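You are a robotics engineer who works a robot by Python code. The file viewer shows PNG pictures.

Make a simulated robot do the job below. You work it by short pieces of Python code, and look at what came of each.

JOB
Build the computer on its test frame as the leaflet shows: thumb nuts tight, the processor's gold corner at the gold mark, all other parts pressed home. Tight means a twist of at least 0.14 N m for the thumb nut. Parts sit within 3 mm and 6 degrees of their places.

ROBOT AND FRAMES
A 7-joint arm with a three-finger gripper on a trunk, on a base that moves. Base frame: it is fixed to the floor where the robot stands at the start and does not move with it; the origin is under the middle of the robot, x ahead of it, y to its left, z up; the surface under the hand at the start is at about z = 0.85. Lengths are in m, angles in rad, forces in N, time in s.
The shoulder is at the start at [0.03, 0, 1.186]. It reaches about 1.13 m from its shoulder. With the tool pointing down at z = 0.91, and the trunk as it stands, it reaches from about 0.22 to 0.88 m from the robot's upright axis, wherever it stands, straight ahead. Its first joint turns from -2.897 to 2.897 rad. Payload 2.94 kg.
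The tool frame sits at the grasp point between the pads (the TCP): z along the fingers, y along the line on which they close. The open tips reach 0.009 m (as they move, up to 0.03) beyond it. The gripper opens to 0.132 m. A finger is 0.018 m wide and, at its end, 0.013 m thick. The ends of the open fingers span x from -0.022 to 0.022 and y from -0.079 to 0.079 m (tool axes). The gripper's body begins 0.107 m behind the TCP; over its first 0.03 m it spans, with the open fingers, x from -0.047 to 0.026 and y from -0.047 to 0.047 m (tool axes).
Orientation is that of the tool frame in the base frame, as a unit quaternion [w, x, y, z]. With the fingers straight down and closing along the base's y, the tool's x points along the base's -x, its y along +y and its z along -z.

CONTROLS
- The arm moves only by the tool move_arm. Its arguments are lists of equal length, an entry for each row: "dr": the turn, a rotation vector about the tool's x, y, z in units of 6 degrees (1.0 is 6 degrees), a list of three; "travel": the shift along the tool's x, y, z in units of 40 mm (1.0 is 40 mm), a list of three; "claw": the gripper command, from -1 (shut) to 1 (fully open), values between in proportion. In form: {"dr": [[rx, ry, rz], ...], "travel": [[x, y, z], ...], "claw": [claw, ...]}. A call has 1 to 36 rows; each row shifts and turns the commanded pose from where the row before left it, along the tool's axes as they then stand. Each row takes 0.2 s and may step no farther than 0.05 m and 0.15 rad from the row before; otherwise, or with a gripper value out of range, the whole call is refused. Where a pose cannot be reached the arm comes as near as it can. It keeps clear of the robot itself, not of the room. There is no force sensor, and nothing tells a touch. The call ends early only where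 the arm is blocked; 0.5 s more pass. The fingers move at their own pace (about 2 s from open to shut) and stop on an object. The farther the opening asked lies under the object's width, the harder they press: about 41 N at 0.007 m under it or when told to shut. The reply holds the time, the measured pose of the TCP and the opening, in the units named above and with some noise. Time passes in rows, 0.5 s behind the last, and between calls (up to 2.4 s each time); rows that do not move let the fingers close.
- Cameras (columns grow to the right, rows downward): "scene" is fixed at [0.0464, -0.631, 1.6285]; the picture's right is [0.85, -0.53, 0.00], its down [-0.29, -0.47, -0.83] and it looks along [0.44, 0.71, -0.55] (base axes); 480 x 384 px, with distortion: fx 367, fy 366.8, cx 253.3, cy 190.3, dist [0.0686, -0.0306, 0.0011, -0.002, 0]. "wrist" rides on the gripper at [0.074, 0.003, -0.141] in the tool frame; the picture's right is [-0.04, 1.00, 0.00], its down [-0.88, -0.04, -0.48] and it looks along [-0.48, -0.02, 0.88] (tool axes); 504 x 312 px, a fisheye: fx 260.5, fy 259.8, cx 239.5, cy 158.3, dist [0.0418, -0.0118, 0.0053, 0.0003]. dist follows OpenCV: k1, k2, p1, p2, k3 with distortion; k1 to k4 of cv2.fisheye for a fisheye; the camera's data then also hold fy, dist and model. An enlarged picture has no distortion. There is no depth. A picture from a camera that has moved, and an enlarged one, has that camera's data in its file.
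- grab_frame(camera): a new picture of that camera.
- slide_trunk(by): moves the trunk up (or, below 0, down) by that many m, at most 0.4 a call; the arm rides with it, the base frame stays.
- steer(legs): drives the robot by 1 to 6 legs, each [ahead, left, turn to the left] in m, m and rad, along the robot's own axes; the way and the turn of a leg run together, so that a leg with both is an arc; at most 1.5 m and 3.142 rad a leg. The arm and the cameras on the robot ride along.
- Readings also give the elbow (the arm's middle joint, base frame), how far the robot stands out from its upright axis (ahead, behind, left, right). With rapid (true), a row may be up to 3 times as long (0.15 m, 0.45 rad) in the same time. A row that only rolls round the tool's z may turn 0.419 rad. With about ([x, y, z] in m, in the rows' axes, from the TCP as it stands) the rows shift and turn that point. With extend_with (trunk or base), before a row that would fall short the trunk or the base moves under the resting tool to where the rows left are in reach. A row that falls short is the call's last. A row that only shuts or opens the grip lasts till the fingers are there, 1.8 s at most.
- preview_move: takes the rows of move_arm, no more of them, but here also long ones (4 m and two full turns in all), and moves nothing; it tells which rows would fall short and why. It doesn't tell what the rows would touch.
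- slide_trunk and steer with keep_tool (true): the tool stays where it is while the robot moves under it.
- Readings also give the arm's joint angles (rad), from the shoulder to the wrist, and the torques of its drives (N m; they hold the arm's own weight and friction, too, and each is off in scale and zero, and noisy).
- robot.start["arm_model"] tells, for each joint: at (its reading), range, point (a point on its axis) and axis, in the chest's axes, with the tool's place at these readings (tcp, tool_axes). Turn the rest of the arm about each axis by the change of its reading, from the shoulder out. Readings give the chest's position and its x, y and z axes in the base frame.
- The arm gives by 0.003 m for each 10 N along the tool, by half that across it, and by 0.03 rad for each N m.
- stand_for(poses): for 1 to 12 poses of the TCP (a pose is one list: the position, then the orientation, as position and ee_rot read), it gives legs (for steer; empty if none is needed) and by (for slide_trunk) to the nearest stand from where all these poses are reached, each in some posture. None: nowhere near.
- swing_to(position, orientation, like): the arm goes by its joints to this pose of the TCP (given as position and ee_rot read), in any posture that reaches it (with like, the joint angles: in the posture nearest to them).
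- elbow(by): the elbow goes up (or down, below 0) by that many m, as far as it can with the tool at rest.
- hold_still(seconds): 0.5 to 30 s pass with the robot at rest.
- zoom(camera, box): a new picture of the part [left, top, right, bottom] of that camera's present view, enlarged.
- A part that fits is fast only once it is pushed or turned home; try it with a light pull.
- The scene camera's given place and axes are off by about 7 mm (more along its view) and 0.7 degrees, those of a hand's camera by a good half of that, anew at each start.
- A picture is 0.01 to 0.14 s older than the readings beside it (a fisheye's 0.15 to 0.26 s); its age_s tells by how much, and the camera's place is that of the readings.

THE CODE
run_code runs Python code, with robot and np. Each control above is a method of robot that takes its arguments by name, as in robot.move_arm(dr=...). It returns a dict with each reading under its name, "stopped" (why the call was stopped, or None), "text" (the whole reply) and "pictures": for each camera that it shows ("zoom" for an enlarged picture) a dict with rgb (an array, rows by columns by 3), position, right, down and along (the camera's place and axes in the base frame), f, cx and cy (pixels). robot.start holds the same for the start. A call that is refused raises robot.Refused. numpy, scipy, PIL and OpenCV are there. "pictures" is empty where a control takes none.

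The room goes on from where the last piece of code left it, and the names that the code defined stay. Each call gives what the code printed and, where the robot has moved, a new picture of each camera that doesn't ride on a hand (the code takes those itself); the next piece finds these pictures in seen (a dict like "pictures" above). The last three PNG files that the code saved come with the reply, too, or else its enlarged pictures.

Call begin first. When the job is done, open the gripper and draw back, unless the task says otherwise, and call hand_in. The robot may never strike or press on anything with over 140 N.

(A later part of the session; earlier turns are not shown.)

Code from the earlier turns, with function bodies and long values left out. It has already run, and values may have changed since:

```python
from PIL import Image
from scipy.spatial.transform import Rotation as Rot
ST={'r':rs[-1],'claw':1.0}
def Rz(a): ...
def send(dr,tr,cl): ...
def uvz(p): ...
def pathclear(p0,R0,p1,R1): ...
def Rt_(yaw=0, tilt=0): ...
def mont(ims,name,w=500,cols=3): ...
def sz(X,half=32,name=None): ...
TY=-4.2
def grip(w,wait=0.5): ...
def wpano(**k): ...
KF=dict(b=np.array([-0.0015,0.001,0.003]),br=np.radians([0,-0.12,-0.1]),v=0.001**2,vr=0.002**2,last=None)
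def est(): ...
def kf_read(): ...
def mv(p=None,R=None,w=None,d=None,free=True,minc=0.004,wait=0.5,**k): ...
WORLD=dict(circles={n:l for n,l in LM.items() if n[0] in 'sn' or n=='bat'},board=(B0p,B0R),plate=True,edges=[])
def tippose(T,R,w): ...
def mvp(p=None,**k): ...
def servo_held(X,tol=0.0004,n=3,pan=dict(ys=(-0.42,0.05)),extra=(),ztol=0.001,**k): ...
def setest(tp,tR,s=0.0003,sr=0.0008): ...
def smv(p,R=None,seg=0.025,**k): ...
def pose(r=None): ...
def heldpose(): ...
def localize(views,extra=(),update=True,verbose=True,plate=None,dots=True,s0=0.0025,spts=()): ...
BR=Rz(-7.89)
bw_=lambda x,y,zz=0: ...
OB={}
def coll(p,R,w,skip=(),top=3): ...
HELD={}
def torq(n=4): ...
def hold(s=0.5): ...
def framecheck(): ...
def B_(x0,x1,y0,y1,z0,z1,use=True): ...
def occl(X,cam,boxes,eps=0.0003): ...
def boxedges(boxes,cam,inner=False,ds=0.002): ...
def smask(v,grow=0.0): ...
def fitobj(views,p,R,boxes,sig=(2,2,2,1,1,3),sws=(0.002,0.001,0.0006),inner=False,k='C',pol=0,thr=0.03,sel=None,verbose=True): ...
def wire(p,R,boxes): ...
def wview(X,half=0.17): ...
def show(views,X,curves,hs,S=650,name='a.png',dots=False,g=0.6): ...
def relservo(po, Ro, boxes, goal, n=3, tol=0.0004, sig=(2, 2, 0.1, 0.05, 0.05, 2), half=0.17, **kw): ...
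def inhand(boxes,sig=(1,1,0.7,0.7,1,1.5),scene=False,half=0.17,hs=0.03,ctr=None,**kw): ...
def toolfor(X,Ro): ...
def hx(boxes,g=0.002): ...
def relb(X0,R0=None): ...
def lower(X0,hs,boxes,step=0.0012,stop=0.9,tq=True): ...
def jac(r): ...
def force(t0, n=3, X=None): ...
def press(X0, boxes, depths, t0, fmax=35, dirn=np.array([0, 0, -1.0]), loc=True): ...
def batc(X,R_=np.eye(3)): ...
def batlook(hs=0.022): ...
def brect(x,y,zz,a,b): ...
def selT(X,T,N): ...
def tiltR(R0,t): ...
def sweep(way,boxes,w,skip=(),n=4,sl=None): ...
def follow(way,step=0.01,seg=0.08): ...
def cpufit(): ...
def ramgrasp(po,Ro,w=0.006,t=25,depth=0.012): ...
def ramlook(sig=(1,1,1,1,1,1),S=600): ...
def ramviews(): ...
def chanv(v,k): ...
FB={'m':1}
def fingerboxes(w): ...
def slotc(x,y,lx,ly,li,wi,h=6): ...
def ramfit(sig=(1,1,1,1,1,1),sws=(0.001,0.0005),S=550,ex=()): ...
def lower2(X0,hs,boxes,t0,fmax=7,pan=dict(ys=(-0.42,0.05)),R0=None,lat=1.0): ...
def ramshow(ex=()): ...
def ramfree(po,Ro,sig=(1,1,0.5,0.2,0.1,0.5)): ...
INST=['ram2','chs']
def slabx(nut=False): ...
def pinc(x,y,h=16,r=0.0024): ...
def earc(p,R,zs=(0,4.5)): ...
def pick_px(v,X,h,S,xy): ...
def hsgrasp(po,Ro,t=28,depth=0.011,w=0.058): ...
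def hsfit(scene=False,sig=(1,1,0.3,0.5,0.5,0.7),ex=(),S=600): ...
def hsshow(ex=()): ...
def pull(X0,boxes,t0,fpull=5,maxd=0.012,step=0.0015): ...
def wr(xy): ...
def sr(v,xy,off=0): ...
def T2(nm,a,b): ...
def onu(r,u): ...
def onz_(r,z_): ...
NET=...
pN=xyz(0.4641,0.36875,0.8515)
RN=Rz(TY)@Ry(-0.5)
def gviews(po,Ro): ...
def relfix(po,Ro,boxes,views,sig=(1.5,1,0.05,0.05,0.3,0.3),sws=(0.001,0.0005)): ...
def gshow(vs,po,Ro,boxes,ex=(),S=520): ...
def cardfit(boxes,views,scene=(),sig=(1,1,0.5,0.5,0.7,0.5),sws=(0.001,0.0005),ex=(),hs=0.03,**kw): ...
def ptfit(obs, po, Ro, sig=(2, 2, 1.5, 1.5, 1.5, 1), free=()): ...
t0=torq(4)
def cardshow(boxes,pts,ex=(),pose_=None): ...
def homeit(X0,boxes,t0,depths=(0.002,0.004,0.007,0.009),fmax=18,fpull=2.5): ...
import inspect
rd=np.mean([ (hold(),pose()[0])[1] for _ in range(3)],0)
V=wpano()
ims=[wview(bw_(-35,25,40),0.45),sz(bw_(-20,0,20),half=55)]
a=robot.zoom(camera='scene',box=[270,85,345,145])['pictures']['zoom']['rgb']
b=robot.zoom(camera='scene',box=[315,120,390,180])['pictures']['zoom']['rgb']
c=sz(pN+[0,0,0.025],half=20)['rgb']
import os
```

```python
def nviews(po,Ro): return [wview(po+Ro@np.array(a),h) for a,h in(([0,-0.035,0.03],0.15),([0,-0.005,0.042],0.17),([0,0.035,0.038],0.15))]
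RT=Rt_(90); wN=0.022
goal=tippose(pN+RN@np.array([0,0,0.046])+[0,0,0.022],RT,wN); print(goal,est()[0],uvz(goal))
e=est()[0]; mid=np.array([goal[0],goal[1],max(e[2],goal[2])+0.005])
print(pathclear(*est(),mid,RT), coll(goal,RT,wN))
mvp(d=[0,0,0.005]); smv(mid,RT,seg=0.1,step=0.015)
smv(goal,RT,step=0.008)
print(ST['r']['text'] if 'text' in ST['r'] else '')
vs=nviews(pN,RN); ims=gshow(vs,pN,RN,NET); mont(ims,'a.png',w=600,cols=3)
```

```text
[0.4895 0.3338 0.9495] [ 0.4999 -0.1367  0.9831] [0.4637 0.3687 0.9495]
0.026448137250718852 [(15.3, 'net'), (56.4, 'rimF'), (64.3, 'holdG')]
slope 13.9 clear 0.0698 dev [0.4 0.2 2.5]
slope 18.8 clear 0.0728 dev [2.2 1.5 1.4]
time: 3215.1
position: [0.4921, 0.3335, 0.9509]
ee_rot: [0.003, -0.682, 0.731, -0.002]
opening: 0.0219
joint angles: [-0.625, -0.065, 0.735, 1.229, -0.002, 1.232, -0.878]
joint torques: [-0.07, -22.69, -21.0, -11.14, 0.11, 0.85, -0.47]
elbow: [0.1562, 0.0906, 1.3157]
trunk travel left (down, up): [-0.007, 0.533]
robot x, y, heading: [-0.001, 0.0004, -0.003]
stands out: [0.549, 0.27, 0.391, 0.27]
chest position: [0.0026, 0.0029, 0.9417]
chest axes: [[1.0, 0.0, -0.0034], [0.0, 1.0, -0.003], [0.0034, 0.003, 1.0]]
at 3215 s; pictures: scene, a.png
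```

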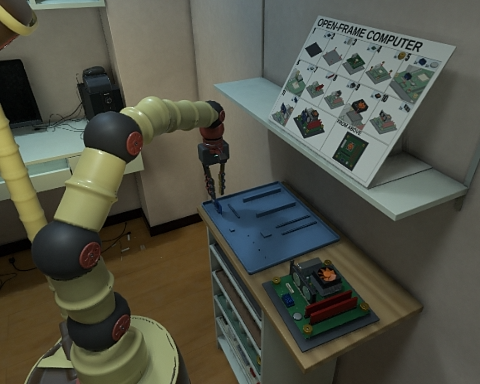

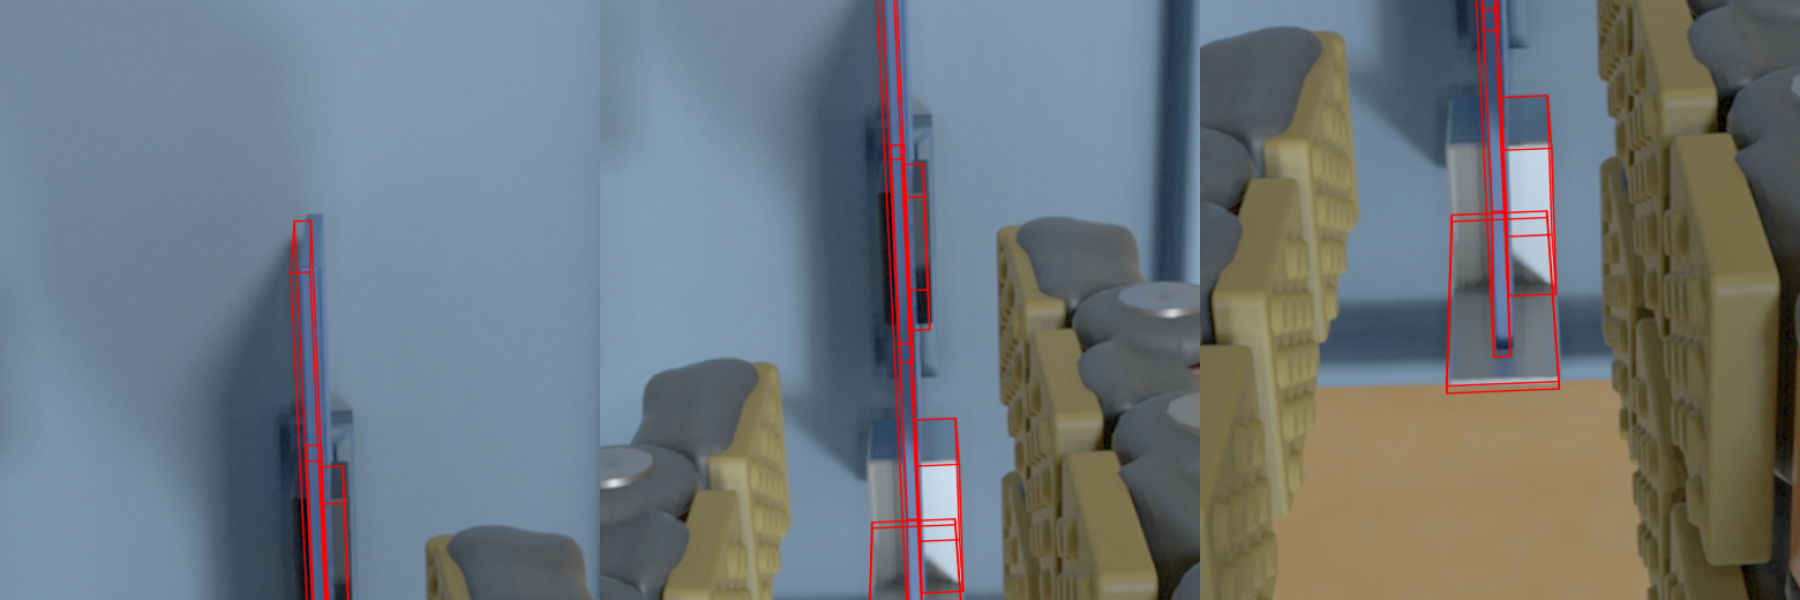

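```python
NET=[NET[0],NET[1],(np.array([0,0.0286,0.0235]),np.array([0.006,0.0091,0.008]),True),(np.array([0,-0.008,0.028]),np.array([0.003,0.008,0.008]),True),NET[4]]
vs=nviews(pN,RN); FB['m']=0
q,Rq=fitobj(vs,pN,RN,NET,sig=(1.5,1,0.3,0.1,0.7,1.5),sws=(0.0015,0.0008,0.0005)); FB['m']=1
print((q-pN)*1000, np.degrees(Rot.from_matrix(Rz(-TY)@Rq).as_rotvec()))
ims=gshow(vs,q,Rq,NET); s=sz(pN+[0,0,0.03],half=20); ims+=show([s],pN+[0,0,0.03],wire(pN,RN,NET),(0.05,),S=520,g=0.5); mont(ims,'a.png',w=600,cols=4)
```

```text
obj d [-0.85 -0.22 -0.42  0.1   0.3  -0.43] sd [0.04 0.12 0.24 0.1  0.07 0.03] n [60, 110, 99] med 0.53
[-0.8637 -0.1621 -0.429 ] [ 0.0975 -0.2026 -0.4332]
at 3215 s; pictures: none, as the robot has not moved
```

View /workdir/runs/start0/a.png

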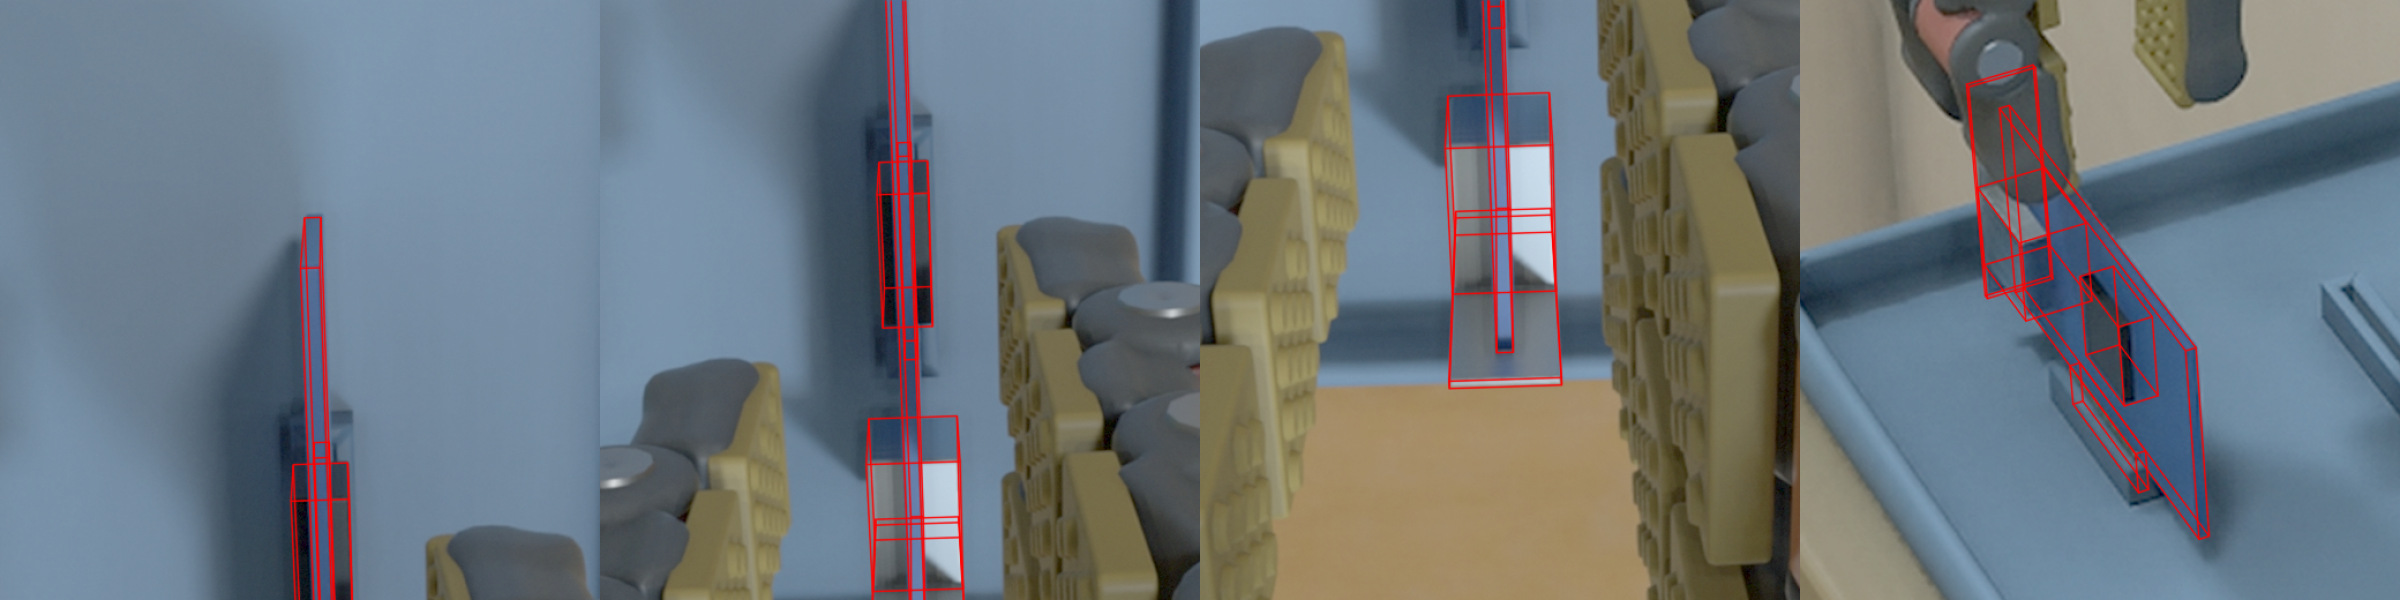

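```python
tp,Rt=est(); setest(tp+(pN-q),Rt,0.0004,0.001); RN=Rq.copy()
RTn=RN@Rz(-TY)@Rt_(90)
def ngoal(h=0): return tippose(pN+RN@np.array([0,0,0.0380]),RTn,0.001)+RTn[:,1]*0.0005+[0,0,h]
grip(0.014)
mv(ngoal(0.014),RTn,step=0.005,free=False)
vs,q,Rq=relfix(pN,RN,NET,nviews,sig=(1.5,1,0.3,0.05,0.3,0.5)); print(((ngoal(0.014)-est()[0])*1000).round(2))
mv(ngoal(0.0),RTn,step=0.003,free=False)
vs,q,Rq=relfix(pN,RN,NET,nviews,sig=(1.5,1,0.3,0.05,0.3,0.5)); print(((ngoal(0.0)-est()[0])*1000).round(2), (q-pN)*1000)
ims=gshow(vs,q,Rq,NET); s=sz(pN+[0,0,0.03],half=20); ims+=show([s],pN+[0,0,0.035],wire(pN,RN,NET),(0.04,),S=520,g=0.5); mont(ims,'a.png',w=600,cols=4)
```

```text
obj d [ 0.62 -0.53 -0.56  0.01 -0.15  0.  ] sd [0.04 0.13 0.23 0.05 0.07 0.03] n [51, 100, 99] med 0.54
[ 0.58 -0.58  0.  ]
obj d [ 0.67 -0.6  -0.68  0.01 -0.17  0.02] sd [0.04 0.13 0.23 0.05 0.07 0.03] n [49, 98, 100] med 0.59
[ 0.62 -0.65  0.  ] [ 0.6245 -0.6502 -0.6808]
at 3220 s; pictures: scene
```

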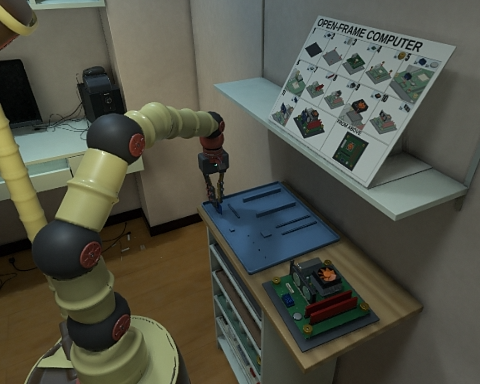

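View /workdir/runs/start0/a.png

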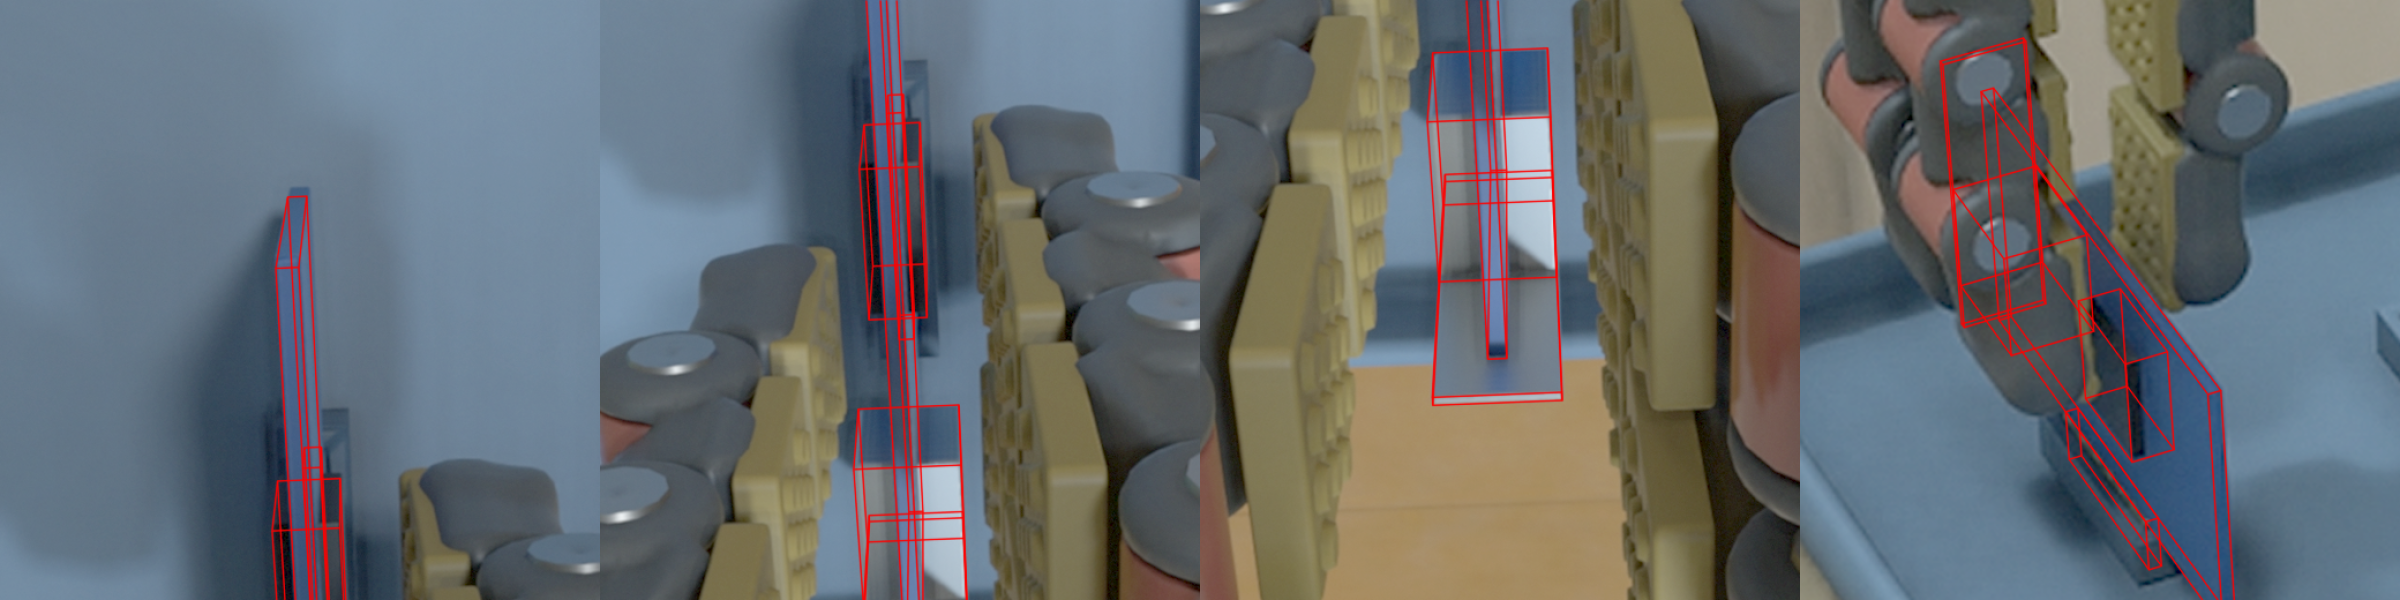

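```python
tp,Rt=est(); setest(tp+[0,0,0.0006],Rt,0.0004,0.001)
mvp(ngoal(0.0),step=0.002,free=False)
vs,q,Rq=relfix(pN,RN,NET,nviews,sig=(1.5,1,0.3,0.05,0.3,0.5)); print(((ngoal(0.0)-est()[0])*1000).round(2), (q-pN)*1000)
t0=torq(4)
print(grip(0.006)); ST['claw']=-1; send([[0,0,0]],[[0,0,0]],[-1]); hold(1.0); print(ST['r']['opening'],force(t0,3).round(1))
tp,Rt=est(); HELD.update(p=Rt.T@(pN-tp),R=Rt.T@RN,w=ST['r']['opening']); print(HELD)
ims=cardfit(NET,nviews,scene=([0,0,0.03],),hs=0.04); mont(ims,'n1.png',w=600,cols=4)
```

```text
obj d [-0.33  0.28 -0.64 -0.   -0.03  0.02] sd [0.04 0.12 0.2  0.05 0.07 0.03] n [48, 91, 88] med 0.54
[-0.31  0.3   0.  ] [-0.3073  0.3034 -0.6402]
0.0063
0.0025 [ 0.4 -0.1  2.2]
{'p': array([-0.0003, -0.0002,  0.0655]), 'R': array([[-0., -1.,  0.],
       [-1.,  0.,  0.],
       [-0., -0., -1.]]), 'w': 0.0025}
obj d [ 0.04  0.43  0.29  0.18 -0.33  0.15] sd [0.07 0.17 0.12 0.15 0.09 0.07] n [38, 26, 6, 53] med 0.42
held [-0.7  -0.21 65.21] rel tool [ 0.18 -0.33  0.15] open 0.0025
at 3228 s; pictures: scene, a.png
```

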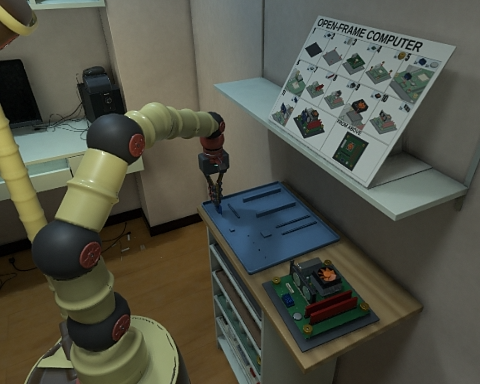

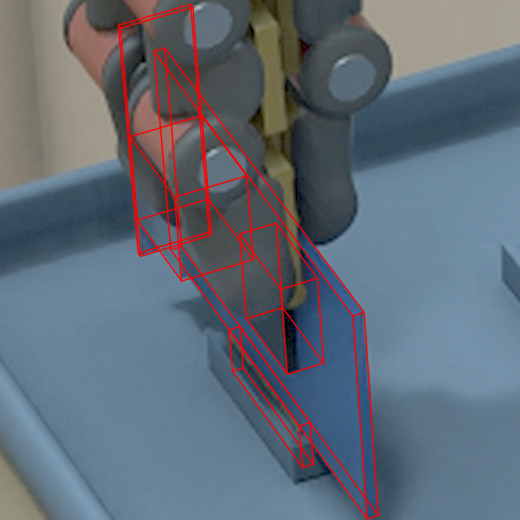

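View /workdir/runs/start0/n1.png

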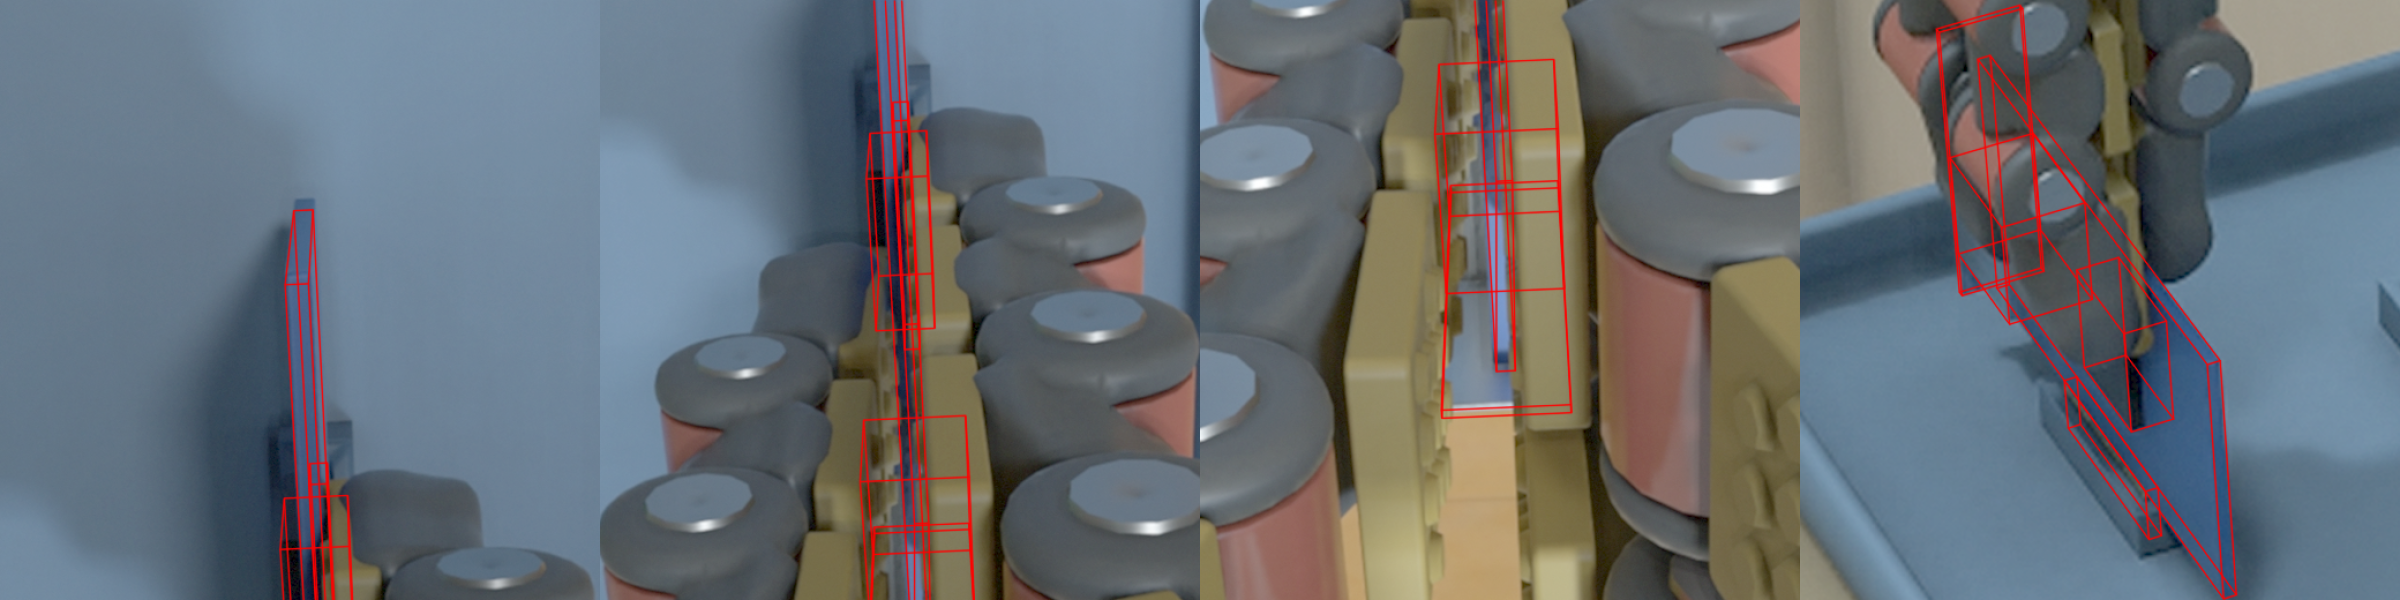

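```python
for dz in (0.002,0.003,0.005,0.010):
    mvp(d=[0,0,dz],step=0.002,free=False); print(dz,force(t0,2).round(1),ST['r']['opening'])
kf_read()
ims=cardfit(NET,nviews,scene=([0,0,0.025],),hs=0.045); mont(ims,'a.png',w=450,cols=4)
```

```text
0.002 [-0.5 -0.2 -0. ] 0.0025
0.003 [-1.3 -0.2  0.2] 0.0025
0.005 [ 0.4  0.  -0.1] 0.0025
0.01 [ 0.1 -0.2  0.2] 0.0025
obj d [-0.41 -0.9   1.95  0.19  0.46  0.05] sd [0.06 0.3  0.14 0.28 0.08 0.09] n [44, 30, 7, 34] med 0.39
held [ 0.2   0.22 63.26] rel tool [0.36 0.12 0.2 ] open 0.0025
at 3238 s; pictures: scene, a.png
```

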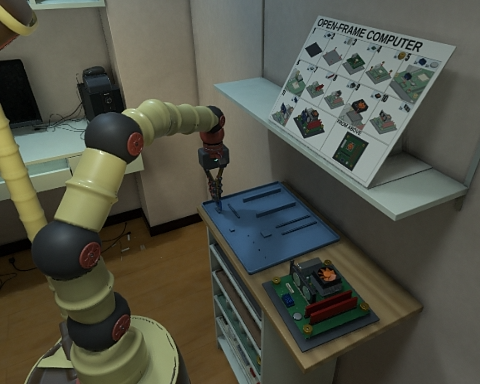

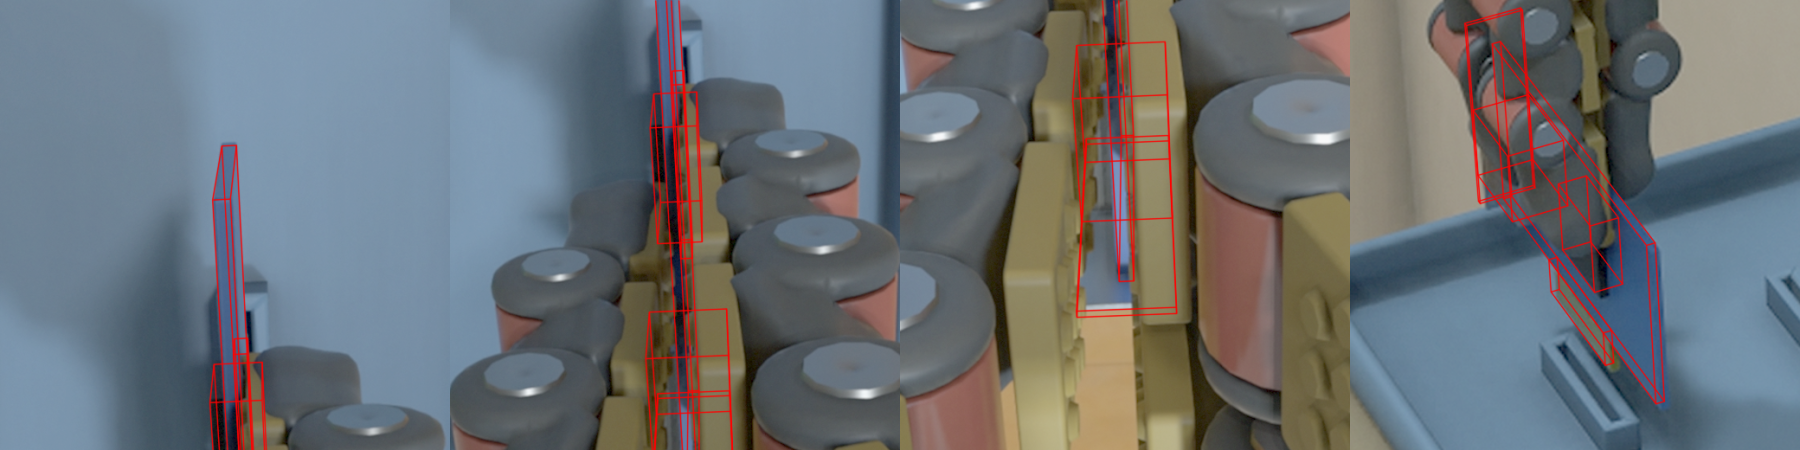

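```python
HELD.update(p=np.array([-0.0008,-0.0001,0.0657]))
XN=bw_(-58,48.5,0); OB.pop('net',None)
po,Ro=heldpose(); print(po,uvz(XN),XN)
way=[(np.array([po[0],po[1],0.945]),Ro),(np.array([XN[0]-0.012,XN[1],0.945]),BR),(XN+[-0.012,0,0.045],BR)]
sweep(way,NET,0.0025,skip=())
```

```text
[0.4892 0.3339 0.8709] [ 0.4876 -0.0727  0.8747] [ 0.481  -0.1082  0.8747]
fingers (56.7, 'rimF') part (26.1, 'trayfloor') shelf 9
fingers (46.5, 'gpu') part (27.8, 'gpu') shelf 9
fingers (23.6, 'gpu') part (22.8, 'gpu') shelf 9
at 3238 s; pictures: none, as the robot has not moved
```

```python
follow(way[:2],step=0.012,seg=0.1)
V=wpano(ys=(-0.42,0.05)); localize(V,hx(NET),s0=0.004)
print(relb(XN+[-0.012,0,0.07]))
follow(way[2:],step=0.006)
V=wpano(ys=(-0.42,0.05)); localize(V,hx(NET)); print(relb(XN))
ims=cardfit(NET,nviews,scene=([0,0,0.02],),hs=0.045,sig=(1,1,1,0.7,0.7,0.5)); mont(ims,'a.png',w=450,cols=4)
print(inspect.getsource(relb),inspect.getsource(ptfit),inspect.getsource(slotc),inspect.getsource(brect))
```

```text
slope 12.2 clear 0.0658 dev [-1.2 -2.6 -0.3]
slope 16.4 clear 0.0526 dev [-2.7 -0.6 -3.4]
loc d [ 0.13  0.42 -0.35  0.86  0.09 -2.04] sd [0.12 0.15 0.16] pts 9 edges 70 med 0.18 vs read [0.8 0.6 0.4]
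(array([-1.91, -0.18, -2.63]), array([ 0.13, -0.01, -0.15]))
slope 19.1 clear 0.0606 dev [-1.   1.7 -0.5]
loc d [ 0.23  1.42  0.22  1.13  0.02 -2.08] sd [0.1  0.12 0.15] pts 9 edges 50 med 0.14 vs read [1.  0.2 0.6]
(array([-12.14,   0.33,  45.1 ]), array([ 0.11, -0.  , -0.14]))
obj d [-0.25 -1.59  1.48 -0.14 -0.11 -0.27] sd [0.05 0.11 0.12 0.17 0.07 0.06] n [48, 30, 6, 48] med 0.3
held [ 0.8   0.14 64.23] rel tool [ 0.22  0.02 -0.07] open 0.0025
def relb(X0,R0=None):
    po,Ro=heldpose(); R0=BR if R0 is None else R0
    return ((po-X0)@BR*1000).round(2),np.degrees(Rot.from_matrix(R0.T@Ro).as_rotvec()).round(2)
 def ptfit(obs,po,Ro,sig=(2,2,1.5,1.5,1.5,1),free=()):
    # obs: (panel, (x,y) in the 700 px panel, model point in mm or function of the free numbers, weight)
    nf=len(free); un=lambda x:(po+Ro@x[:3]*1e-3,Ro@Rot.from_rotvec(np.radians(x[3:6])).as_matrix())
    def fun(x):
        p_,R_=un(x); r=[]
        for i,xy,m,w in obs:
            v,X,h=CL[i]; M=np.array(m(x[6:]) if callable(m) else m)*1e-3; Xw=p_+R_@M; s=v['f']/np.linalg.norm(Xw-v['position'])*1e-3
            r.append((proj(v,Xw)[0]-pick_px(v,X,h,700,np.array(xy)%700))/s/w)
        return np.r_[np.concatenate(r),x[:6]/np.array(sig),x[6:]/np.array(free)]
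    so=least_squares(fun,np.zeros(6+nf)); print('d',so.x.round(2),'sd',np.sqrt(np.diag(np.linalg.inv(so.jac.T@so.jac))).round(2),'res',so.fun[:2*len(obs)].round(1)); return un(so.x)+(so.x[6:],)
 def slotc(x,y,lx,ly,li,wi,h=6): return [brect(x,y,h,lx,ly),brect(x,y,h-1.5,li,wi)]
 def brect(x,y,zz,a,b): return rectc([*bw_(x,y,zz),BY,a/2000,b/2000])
at 3253 s; pictures: scene, a.png
```

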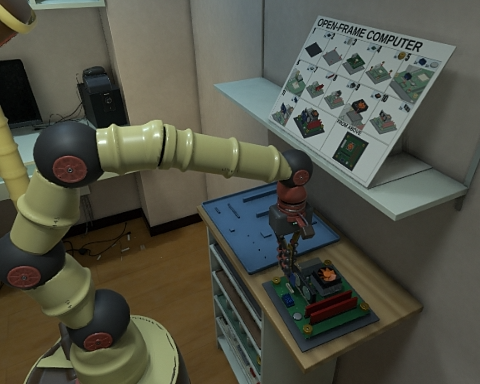

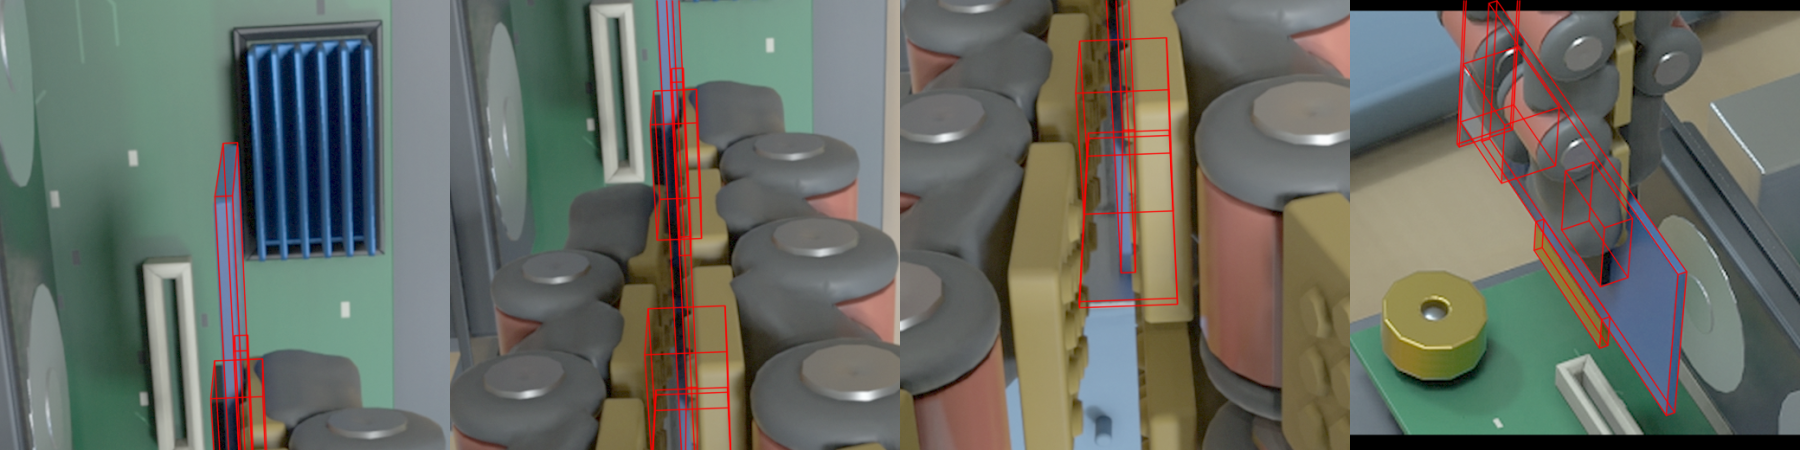

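```python
p,R=toolfor(XN+[0,0,0.024],BR); print(coll(p,R,0.0025))
p1,R1=toolfor(XN+[-0.001,0,0.040],BR); mv(p1,R1,step=0.004)
V=servo_held(XN+[0,0,0.024],extra=hx(NET)); print(relb(XN))
ims=cardfit(NET,nviews,scene=([0,0,0.015],),hs=0.045,sig=(1,1,1,0.7,0.7,0.5)); print(relb(XN))
SL=slotc(-58,48.5,7.5,33.5,2.3,28.5)
print(OB['ps'])
po,Ro=heldpose(); W=wire(po,Ro,NET)+SL
a=show([sz(XN+[0,0,0.015],half=16)],XN+[0,0,0.015],W,(0.03,),S=900,g=0.5); b=show([wview(XN+[0,0,0.015],0.15)],XN+[0,0,0.015],W,(0.028,),S=900,g=0.5); mont(a+b,'a.png',w=900,cols=2)
```

```text
[(1.6, 'gpu'), (43.1, 'io'), (45.8, 'chs')]
loc d [ 0.4  -0.22  1.05 -0.29 -0.74  0.3 ] sd [0.1  0.11 0.13] pts 9 edges 57 med 0.16 vs read [0.5 1.2 2.4]
   err [  0.54   0.59 -16.71]
loc d [ 1.01  0.88 -0.34  0.62 -0.12 -0.45] sd [0.08 0.1  0.12] pts 9 edges 57 med 0.24 vs read [0.6 0.6 0.1]
   err [-1.04 -0.89 -2.06]
loc d [-0.28 -0.82  0.23 -0.28  0.34 -0.43] sd [0.08 0.09 0.11] pts 10 edges 53 med 0.19 vs read [0.7 0.2 1.1]
   err [ 0.26  0.84 -0.43]
(array([-0.11, -0.83, 24.43]), array([-0.  , -0.06,  0.08]))
obj d [ 0.04  0.34 -0.29  0.02  0.01  0.12] sd [0.06 0.11 0.11 0.17 0.08 0.08] n [43, 25, 6, 46] med 0.29
held [ 0.46  0.09 64.52] rel tool [0.24 0.02 0.05] open 0.0025
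(array([-0.07, -0.49, 24.14]), array([ 0.01, -0.05,  0.19]))
('b', array([ 0.481 , -0.1082,  0.8777]), array([[ 0.9905,  0.1373,  0.    ],
       [-0.1373,  0.9905, -0.    ],
       [-0.    ,  0.    ,  1.    ]]), array([0.0039, 0.017 , 0.003 ]))
at 3257 s; pictures: scene, a.png
```

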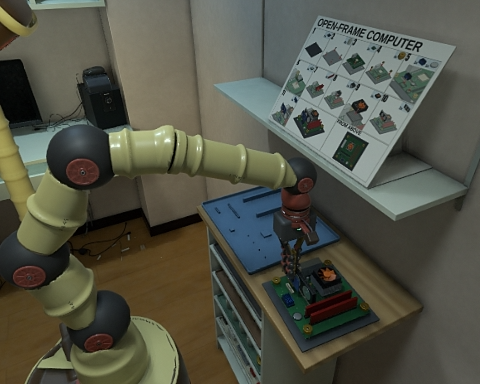

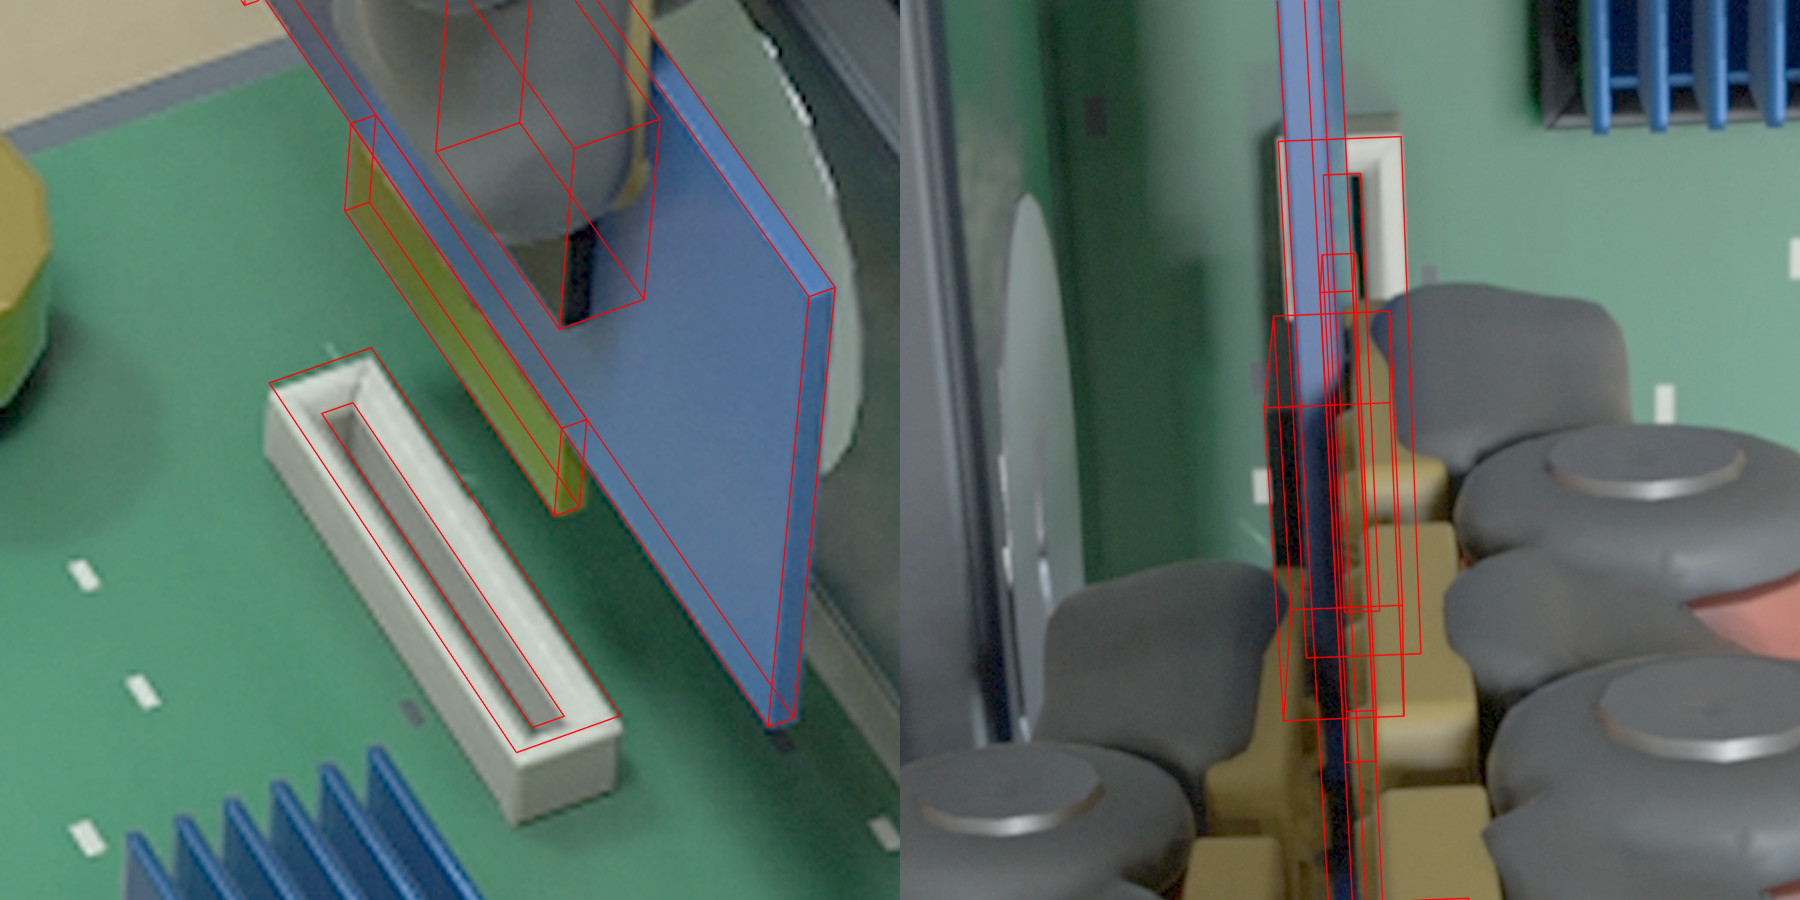

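```python
t0=torq(5)
XT=XN+BR@np.array([0,0.0,0])
ok=lower2(XT,[0.018,0.013,0.010,0.008],NET,t0,fmax=4); print(ok)
po,Ro=heldpose(); W=wire(po,Ro,NET)+SL
a=show([sz(XN+[0,0,0.008],half=16)],XN+[0,0,0.008],W,(0.022,),S=900,g=0.5); b=show([wview(bw_(-48,48,45),0.2)],bw_(-48,48,45),W,(0.028,),S=900,g=0.5); mont(a+b,'a.png',w=900,cols=2)
```

```text
err [-0.2  -0.66  0.06]
h 18.0 [ 0.12  0.7  17.94] [ 0.05 -0.05  0.18] [-0.6 -0.2  0.2] 0.0025
   err [-0.36  0.58  0.06]
h 13.0 [ 0.46 -0.51 12.94] [ 0.06 -0.05  0.21] [-0.5 -0.2 -0.5] 0.0025
   err [ 0.96 -1.12  0.34]
h 10.0 [-1.1   0.99  9.66] [ 0.08 -0.03  0.22] [ 0.1 -0.4  0.1] 0.0025
   err [-0.87  0.03  0.69]
h 8.0 [0.87 0.1  7.31] [ 0.1  -0.03  0.22] [-0.3 -0.3  0. ] 0.0025
True
at 3270 s; pictures: scene, a.png
```

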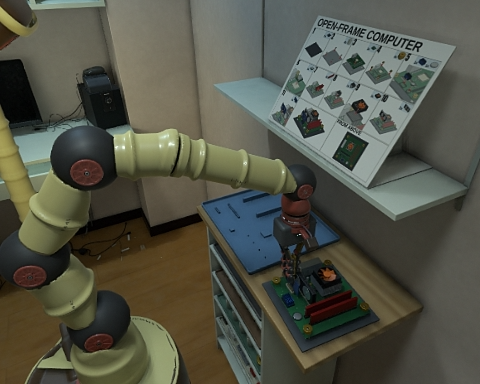

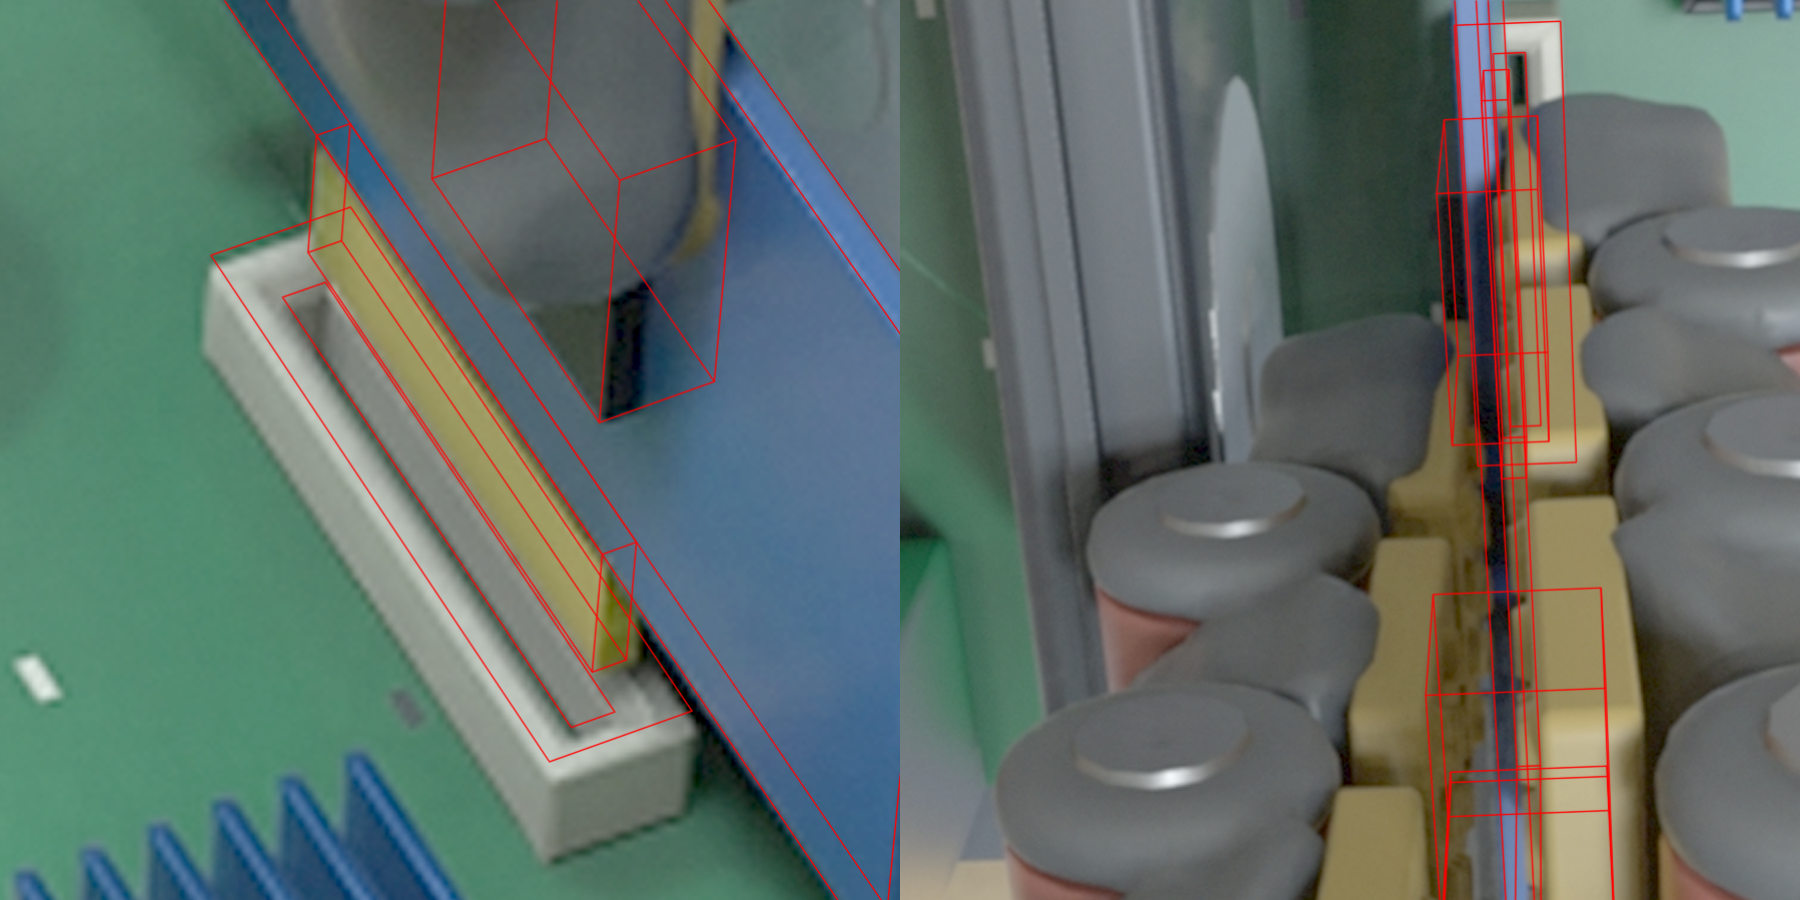

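```python
ok=lower2(XT,[0.007,0.0058,0.0046,0.0034],NET,t0,fmax=5,lat=0.55); print(ok)
def look():
    po,Ro=heldpose(); W=wire(po,Ro,NET)+SL
    a=show([sz(XN+[0,0,0.008],half=16)],XN+[0,0,0.008],W,(0.022,),S=900,g=0.5); b=show([wview(bw_(-48,48,45),0.2)],bw_(-48,48,45),W,(0.028,),S=900,g=0.5); mont(a+b,'a.png',w=900,cols=2)
look()
```

```text
err [-0.88  0.03 -0.29]
h 7.0 [0.89 0.11 7.29] [ 0.1  -0.03  0.22] [-0.3  0.   0.1] 0.0025
   err [ 0.19  0.11 -0.19]
h 5.8 [-0.16 -0.13  5.99] [ 0.1  -0.02  0.21] [-0.1 -0.2 -0.2] 0.0025
   err [-0.42 -0.19 -0.2 ]
h 4.6 [0.39 0.26 4.79] [ 0.11 -0.02  0.21] [ 0.1 -0.5 -0.2] 0.0025
   err [ 0.57 -0.43 -0.49]
h 3.4 [-0.63  0.35  3.89] [ 0.12 -0.03  0.2 ] [ 1.2 -0.1  1.3] 0.0025
True
at 3279 s; pictures: scene, a.png
```

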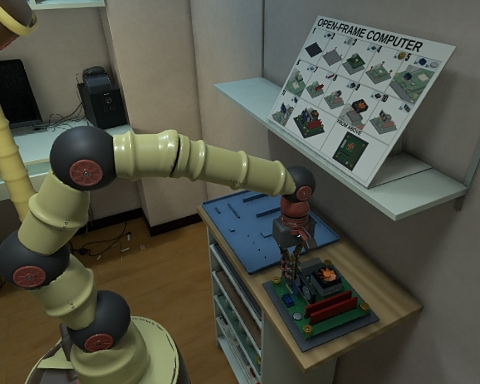

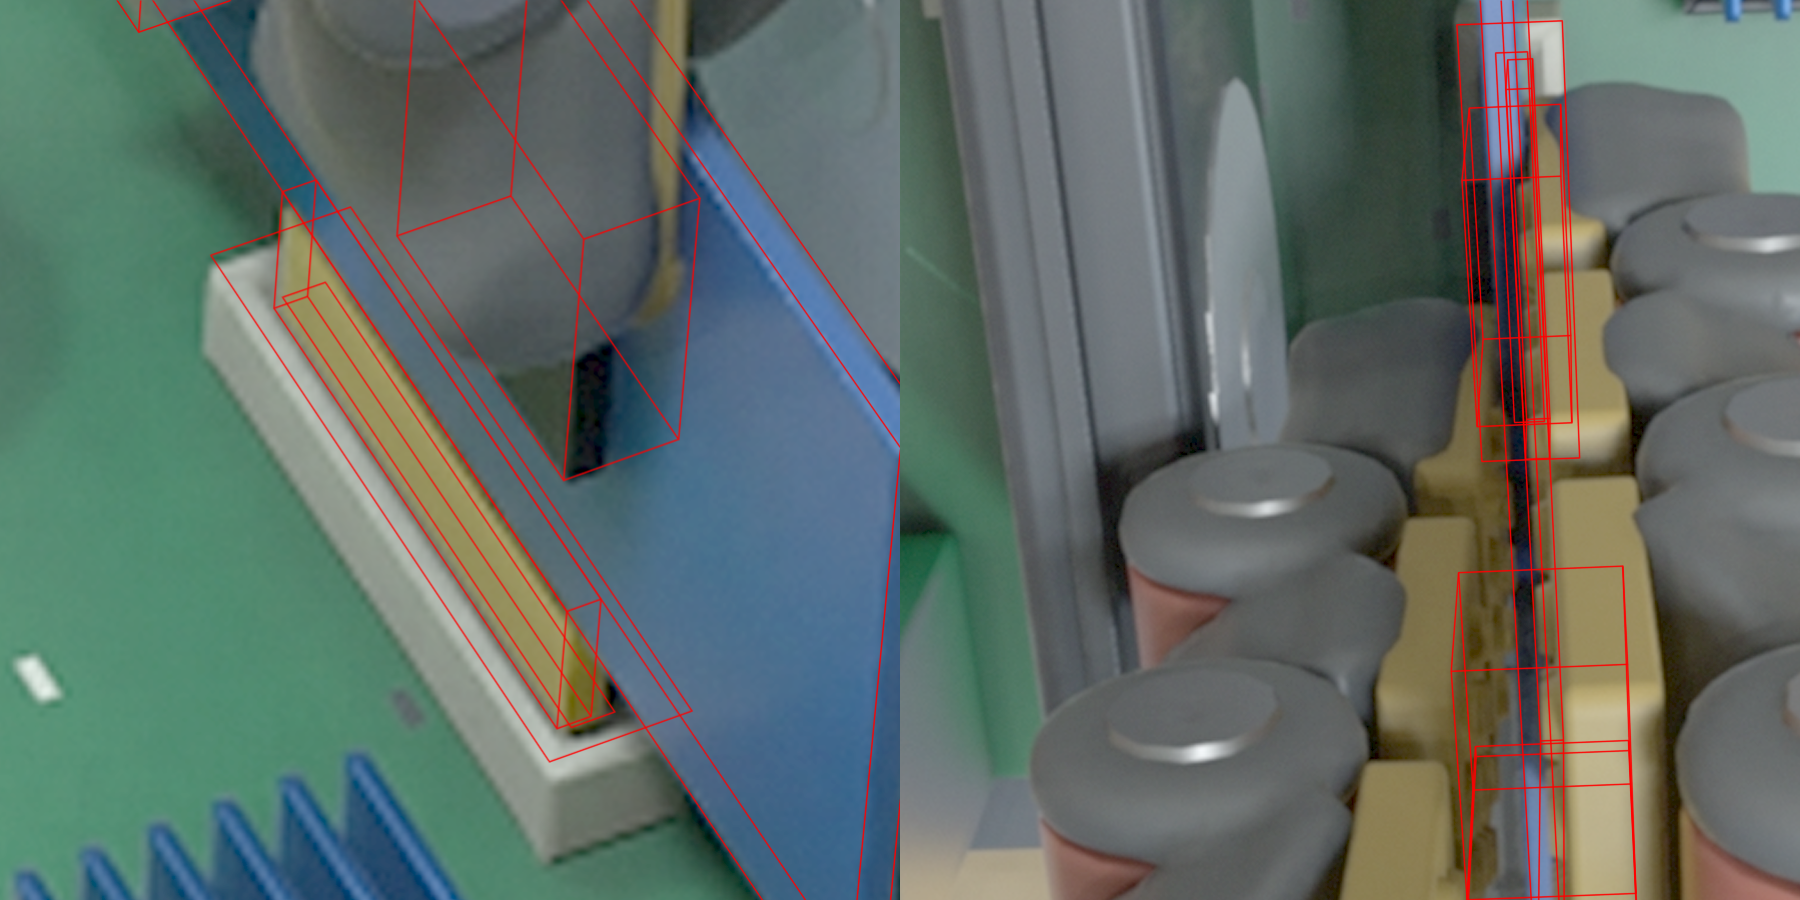

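```python
ok=lower2(XT,[0.0028,0.0018,0.0008,0.0],NET,t0,fmax=7,lat=0.4); print(ok); look()
```

```text
err [ 0.33  0.17 -0.43]
h 2.8 [-0.3  -0.21  3.23] [ 0.11 -0.02  0.21] [-0.  -0.4 -0. ] 0.0025
   err [ 0.24 -0.62  0.31]
h 1.8 [-0.33  0.58  1.48] [ 0.12 -0.01  0.2 ] [ 0.1 -0.3  0.2] 0.0025
   err [ 0.22 -0.02  0.38]
h 0.8 [-0.22 -0.01  0.42] [ 0.13 -0.    0.21] [ 0.1 -0.4 -0.3] 0.0025
   err [ 0.21 -0.04 -0.4 ]
h 0.0 [-0.21  0.    0.4 ] [ 0.13 -0.    0.21] [-0.   0.1 -0. ] 0.0025
True
at 3287 s; pictures: scene, a.png
```

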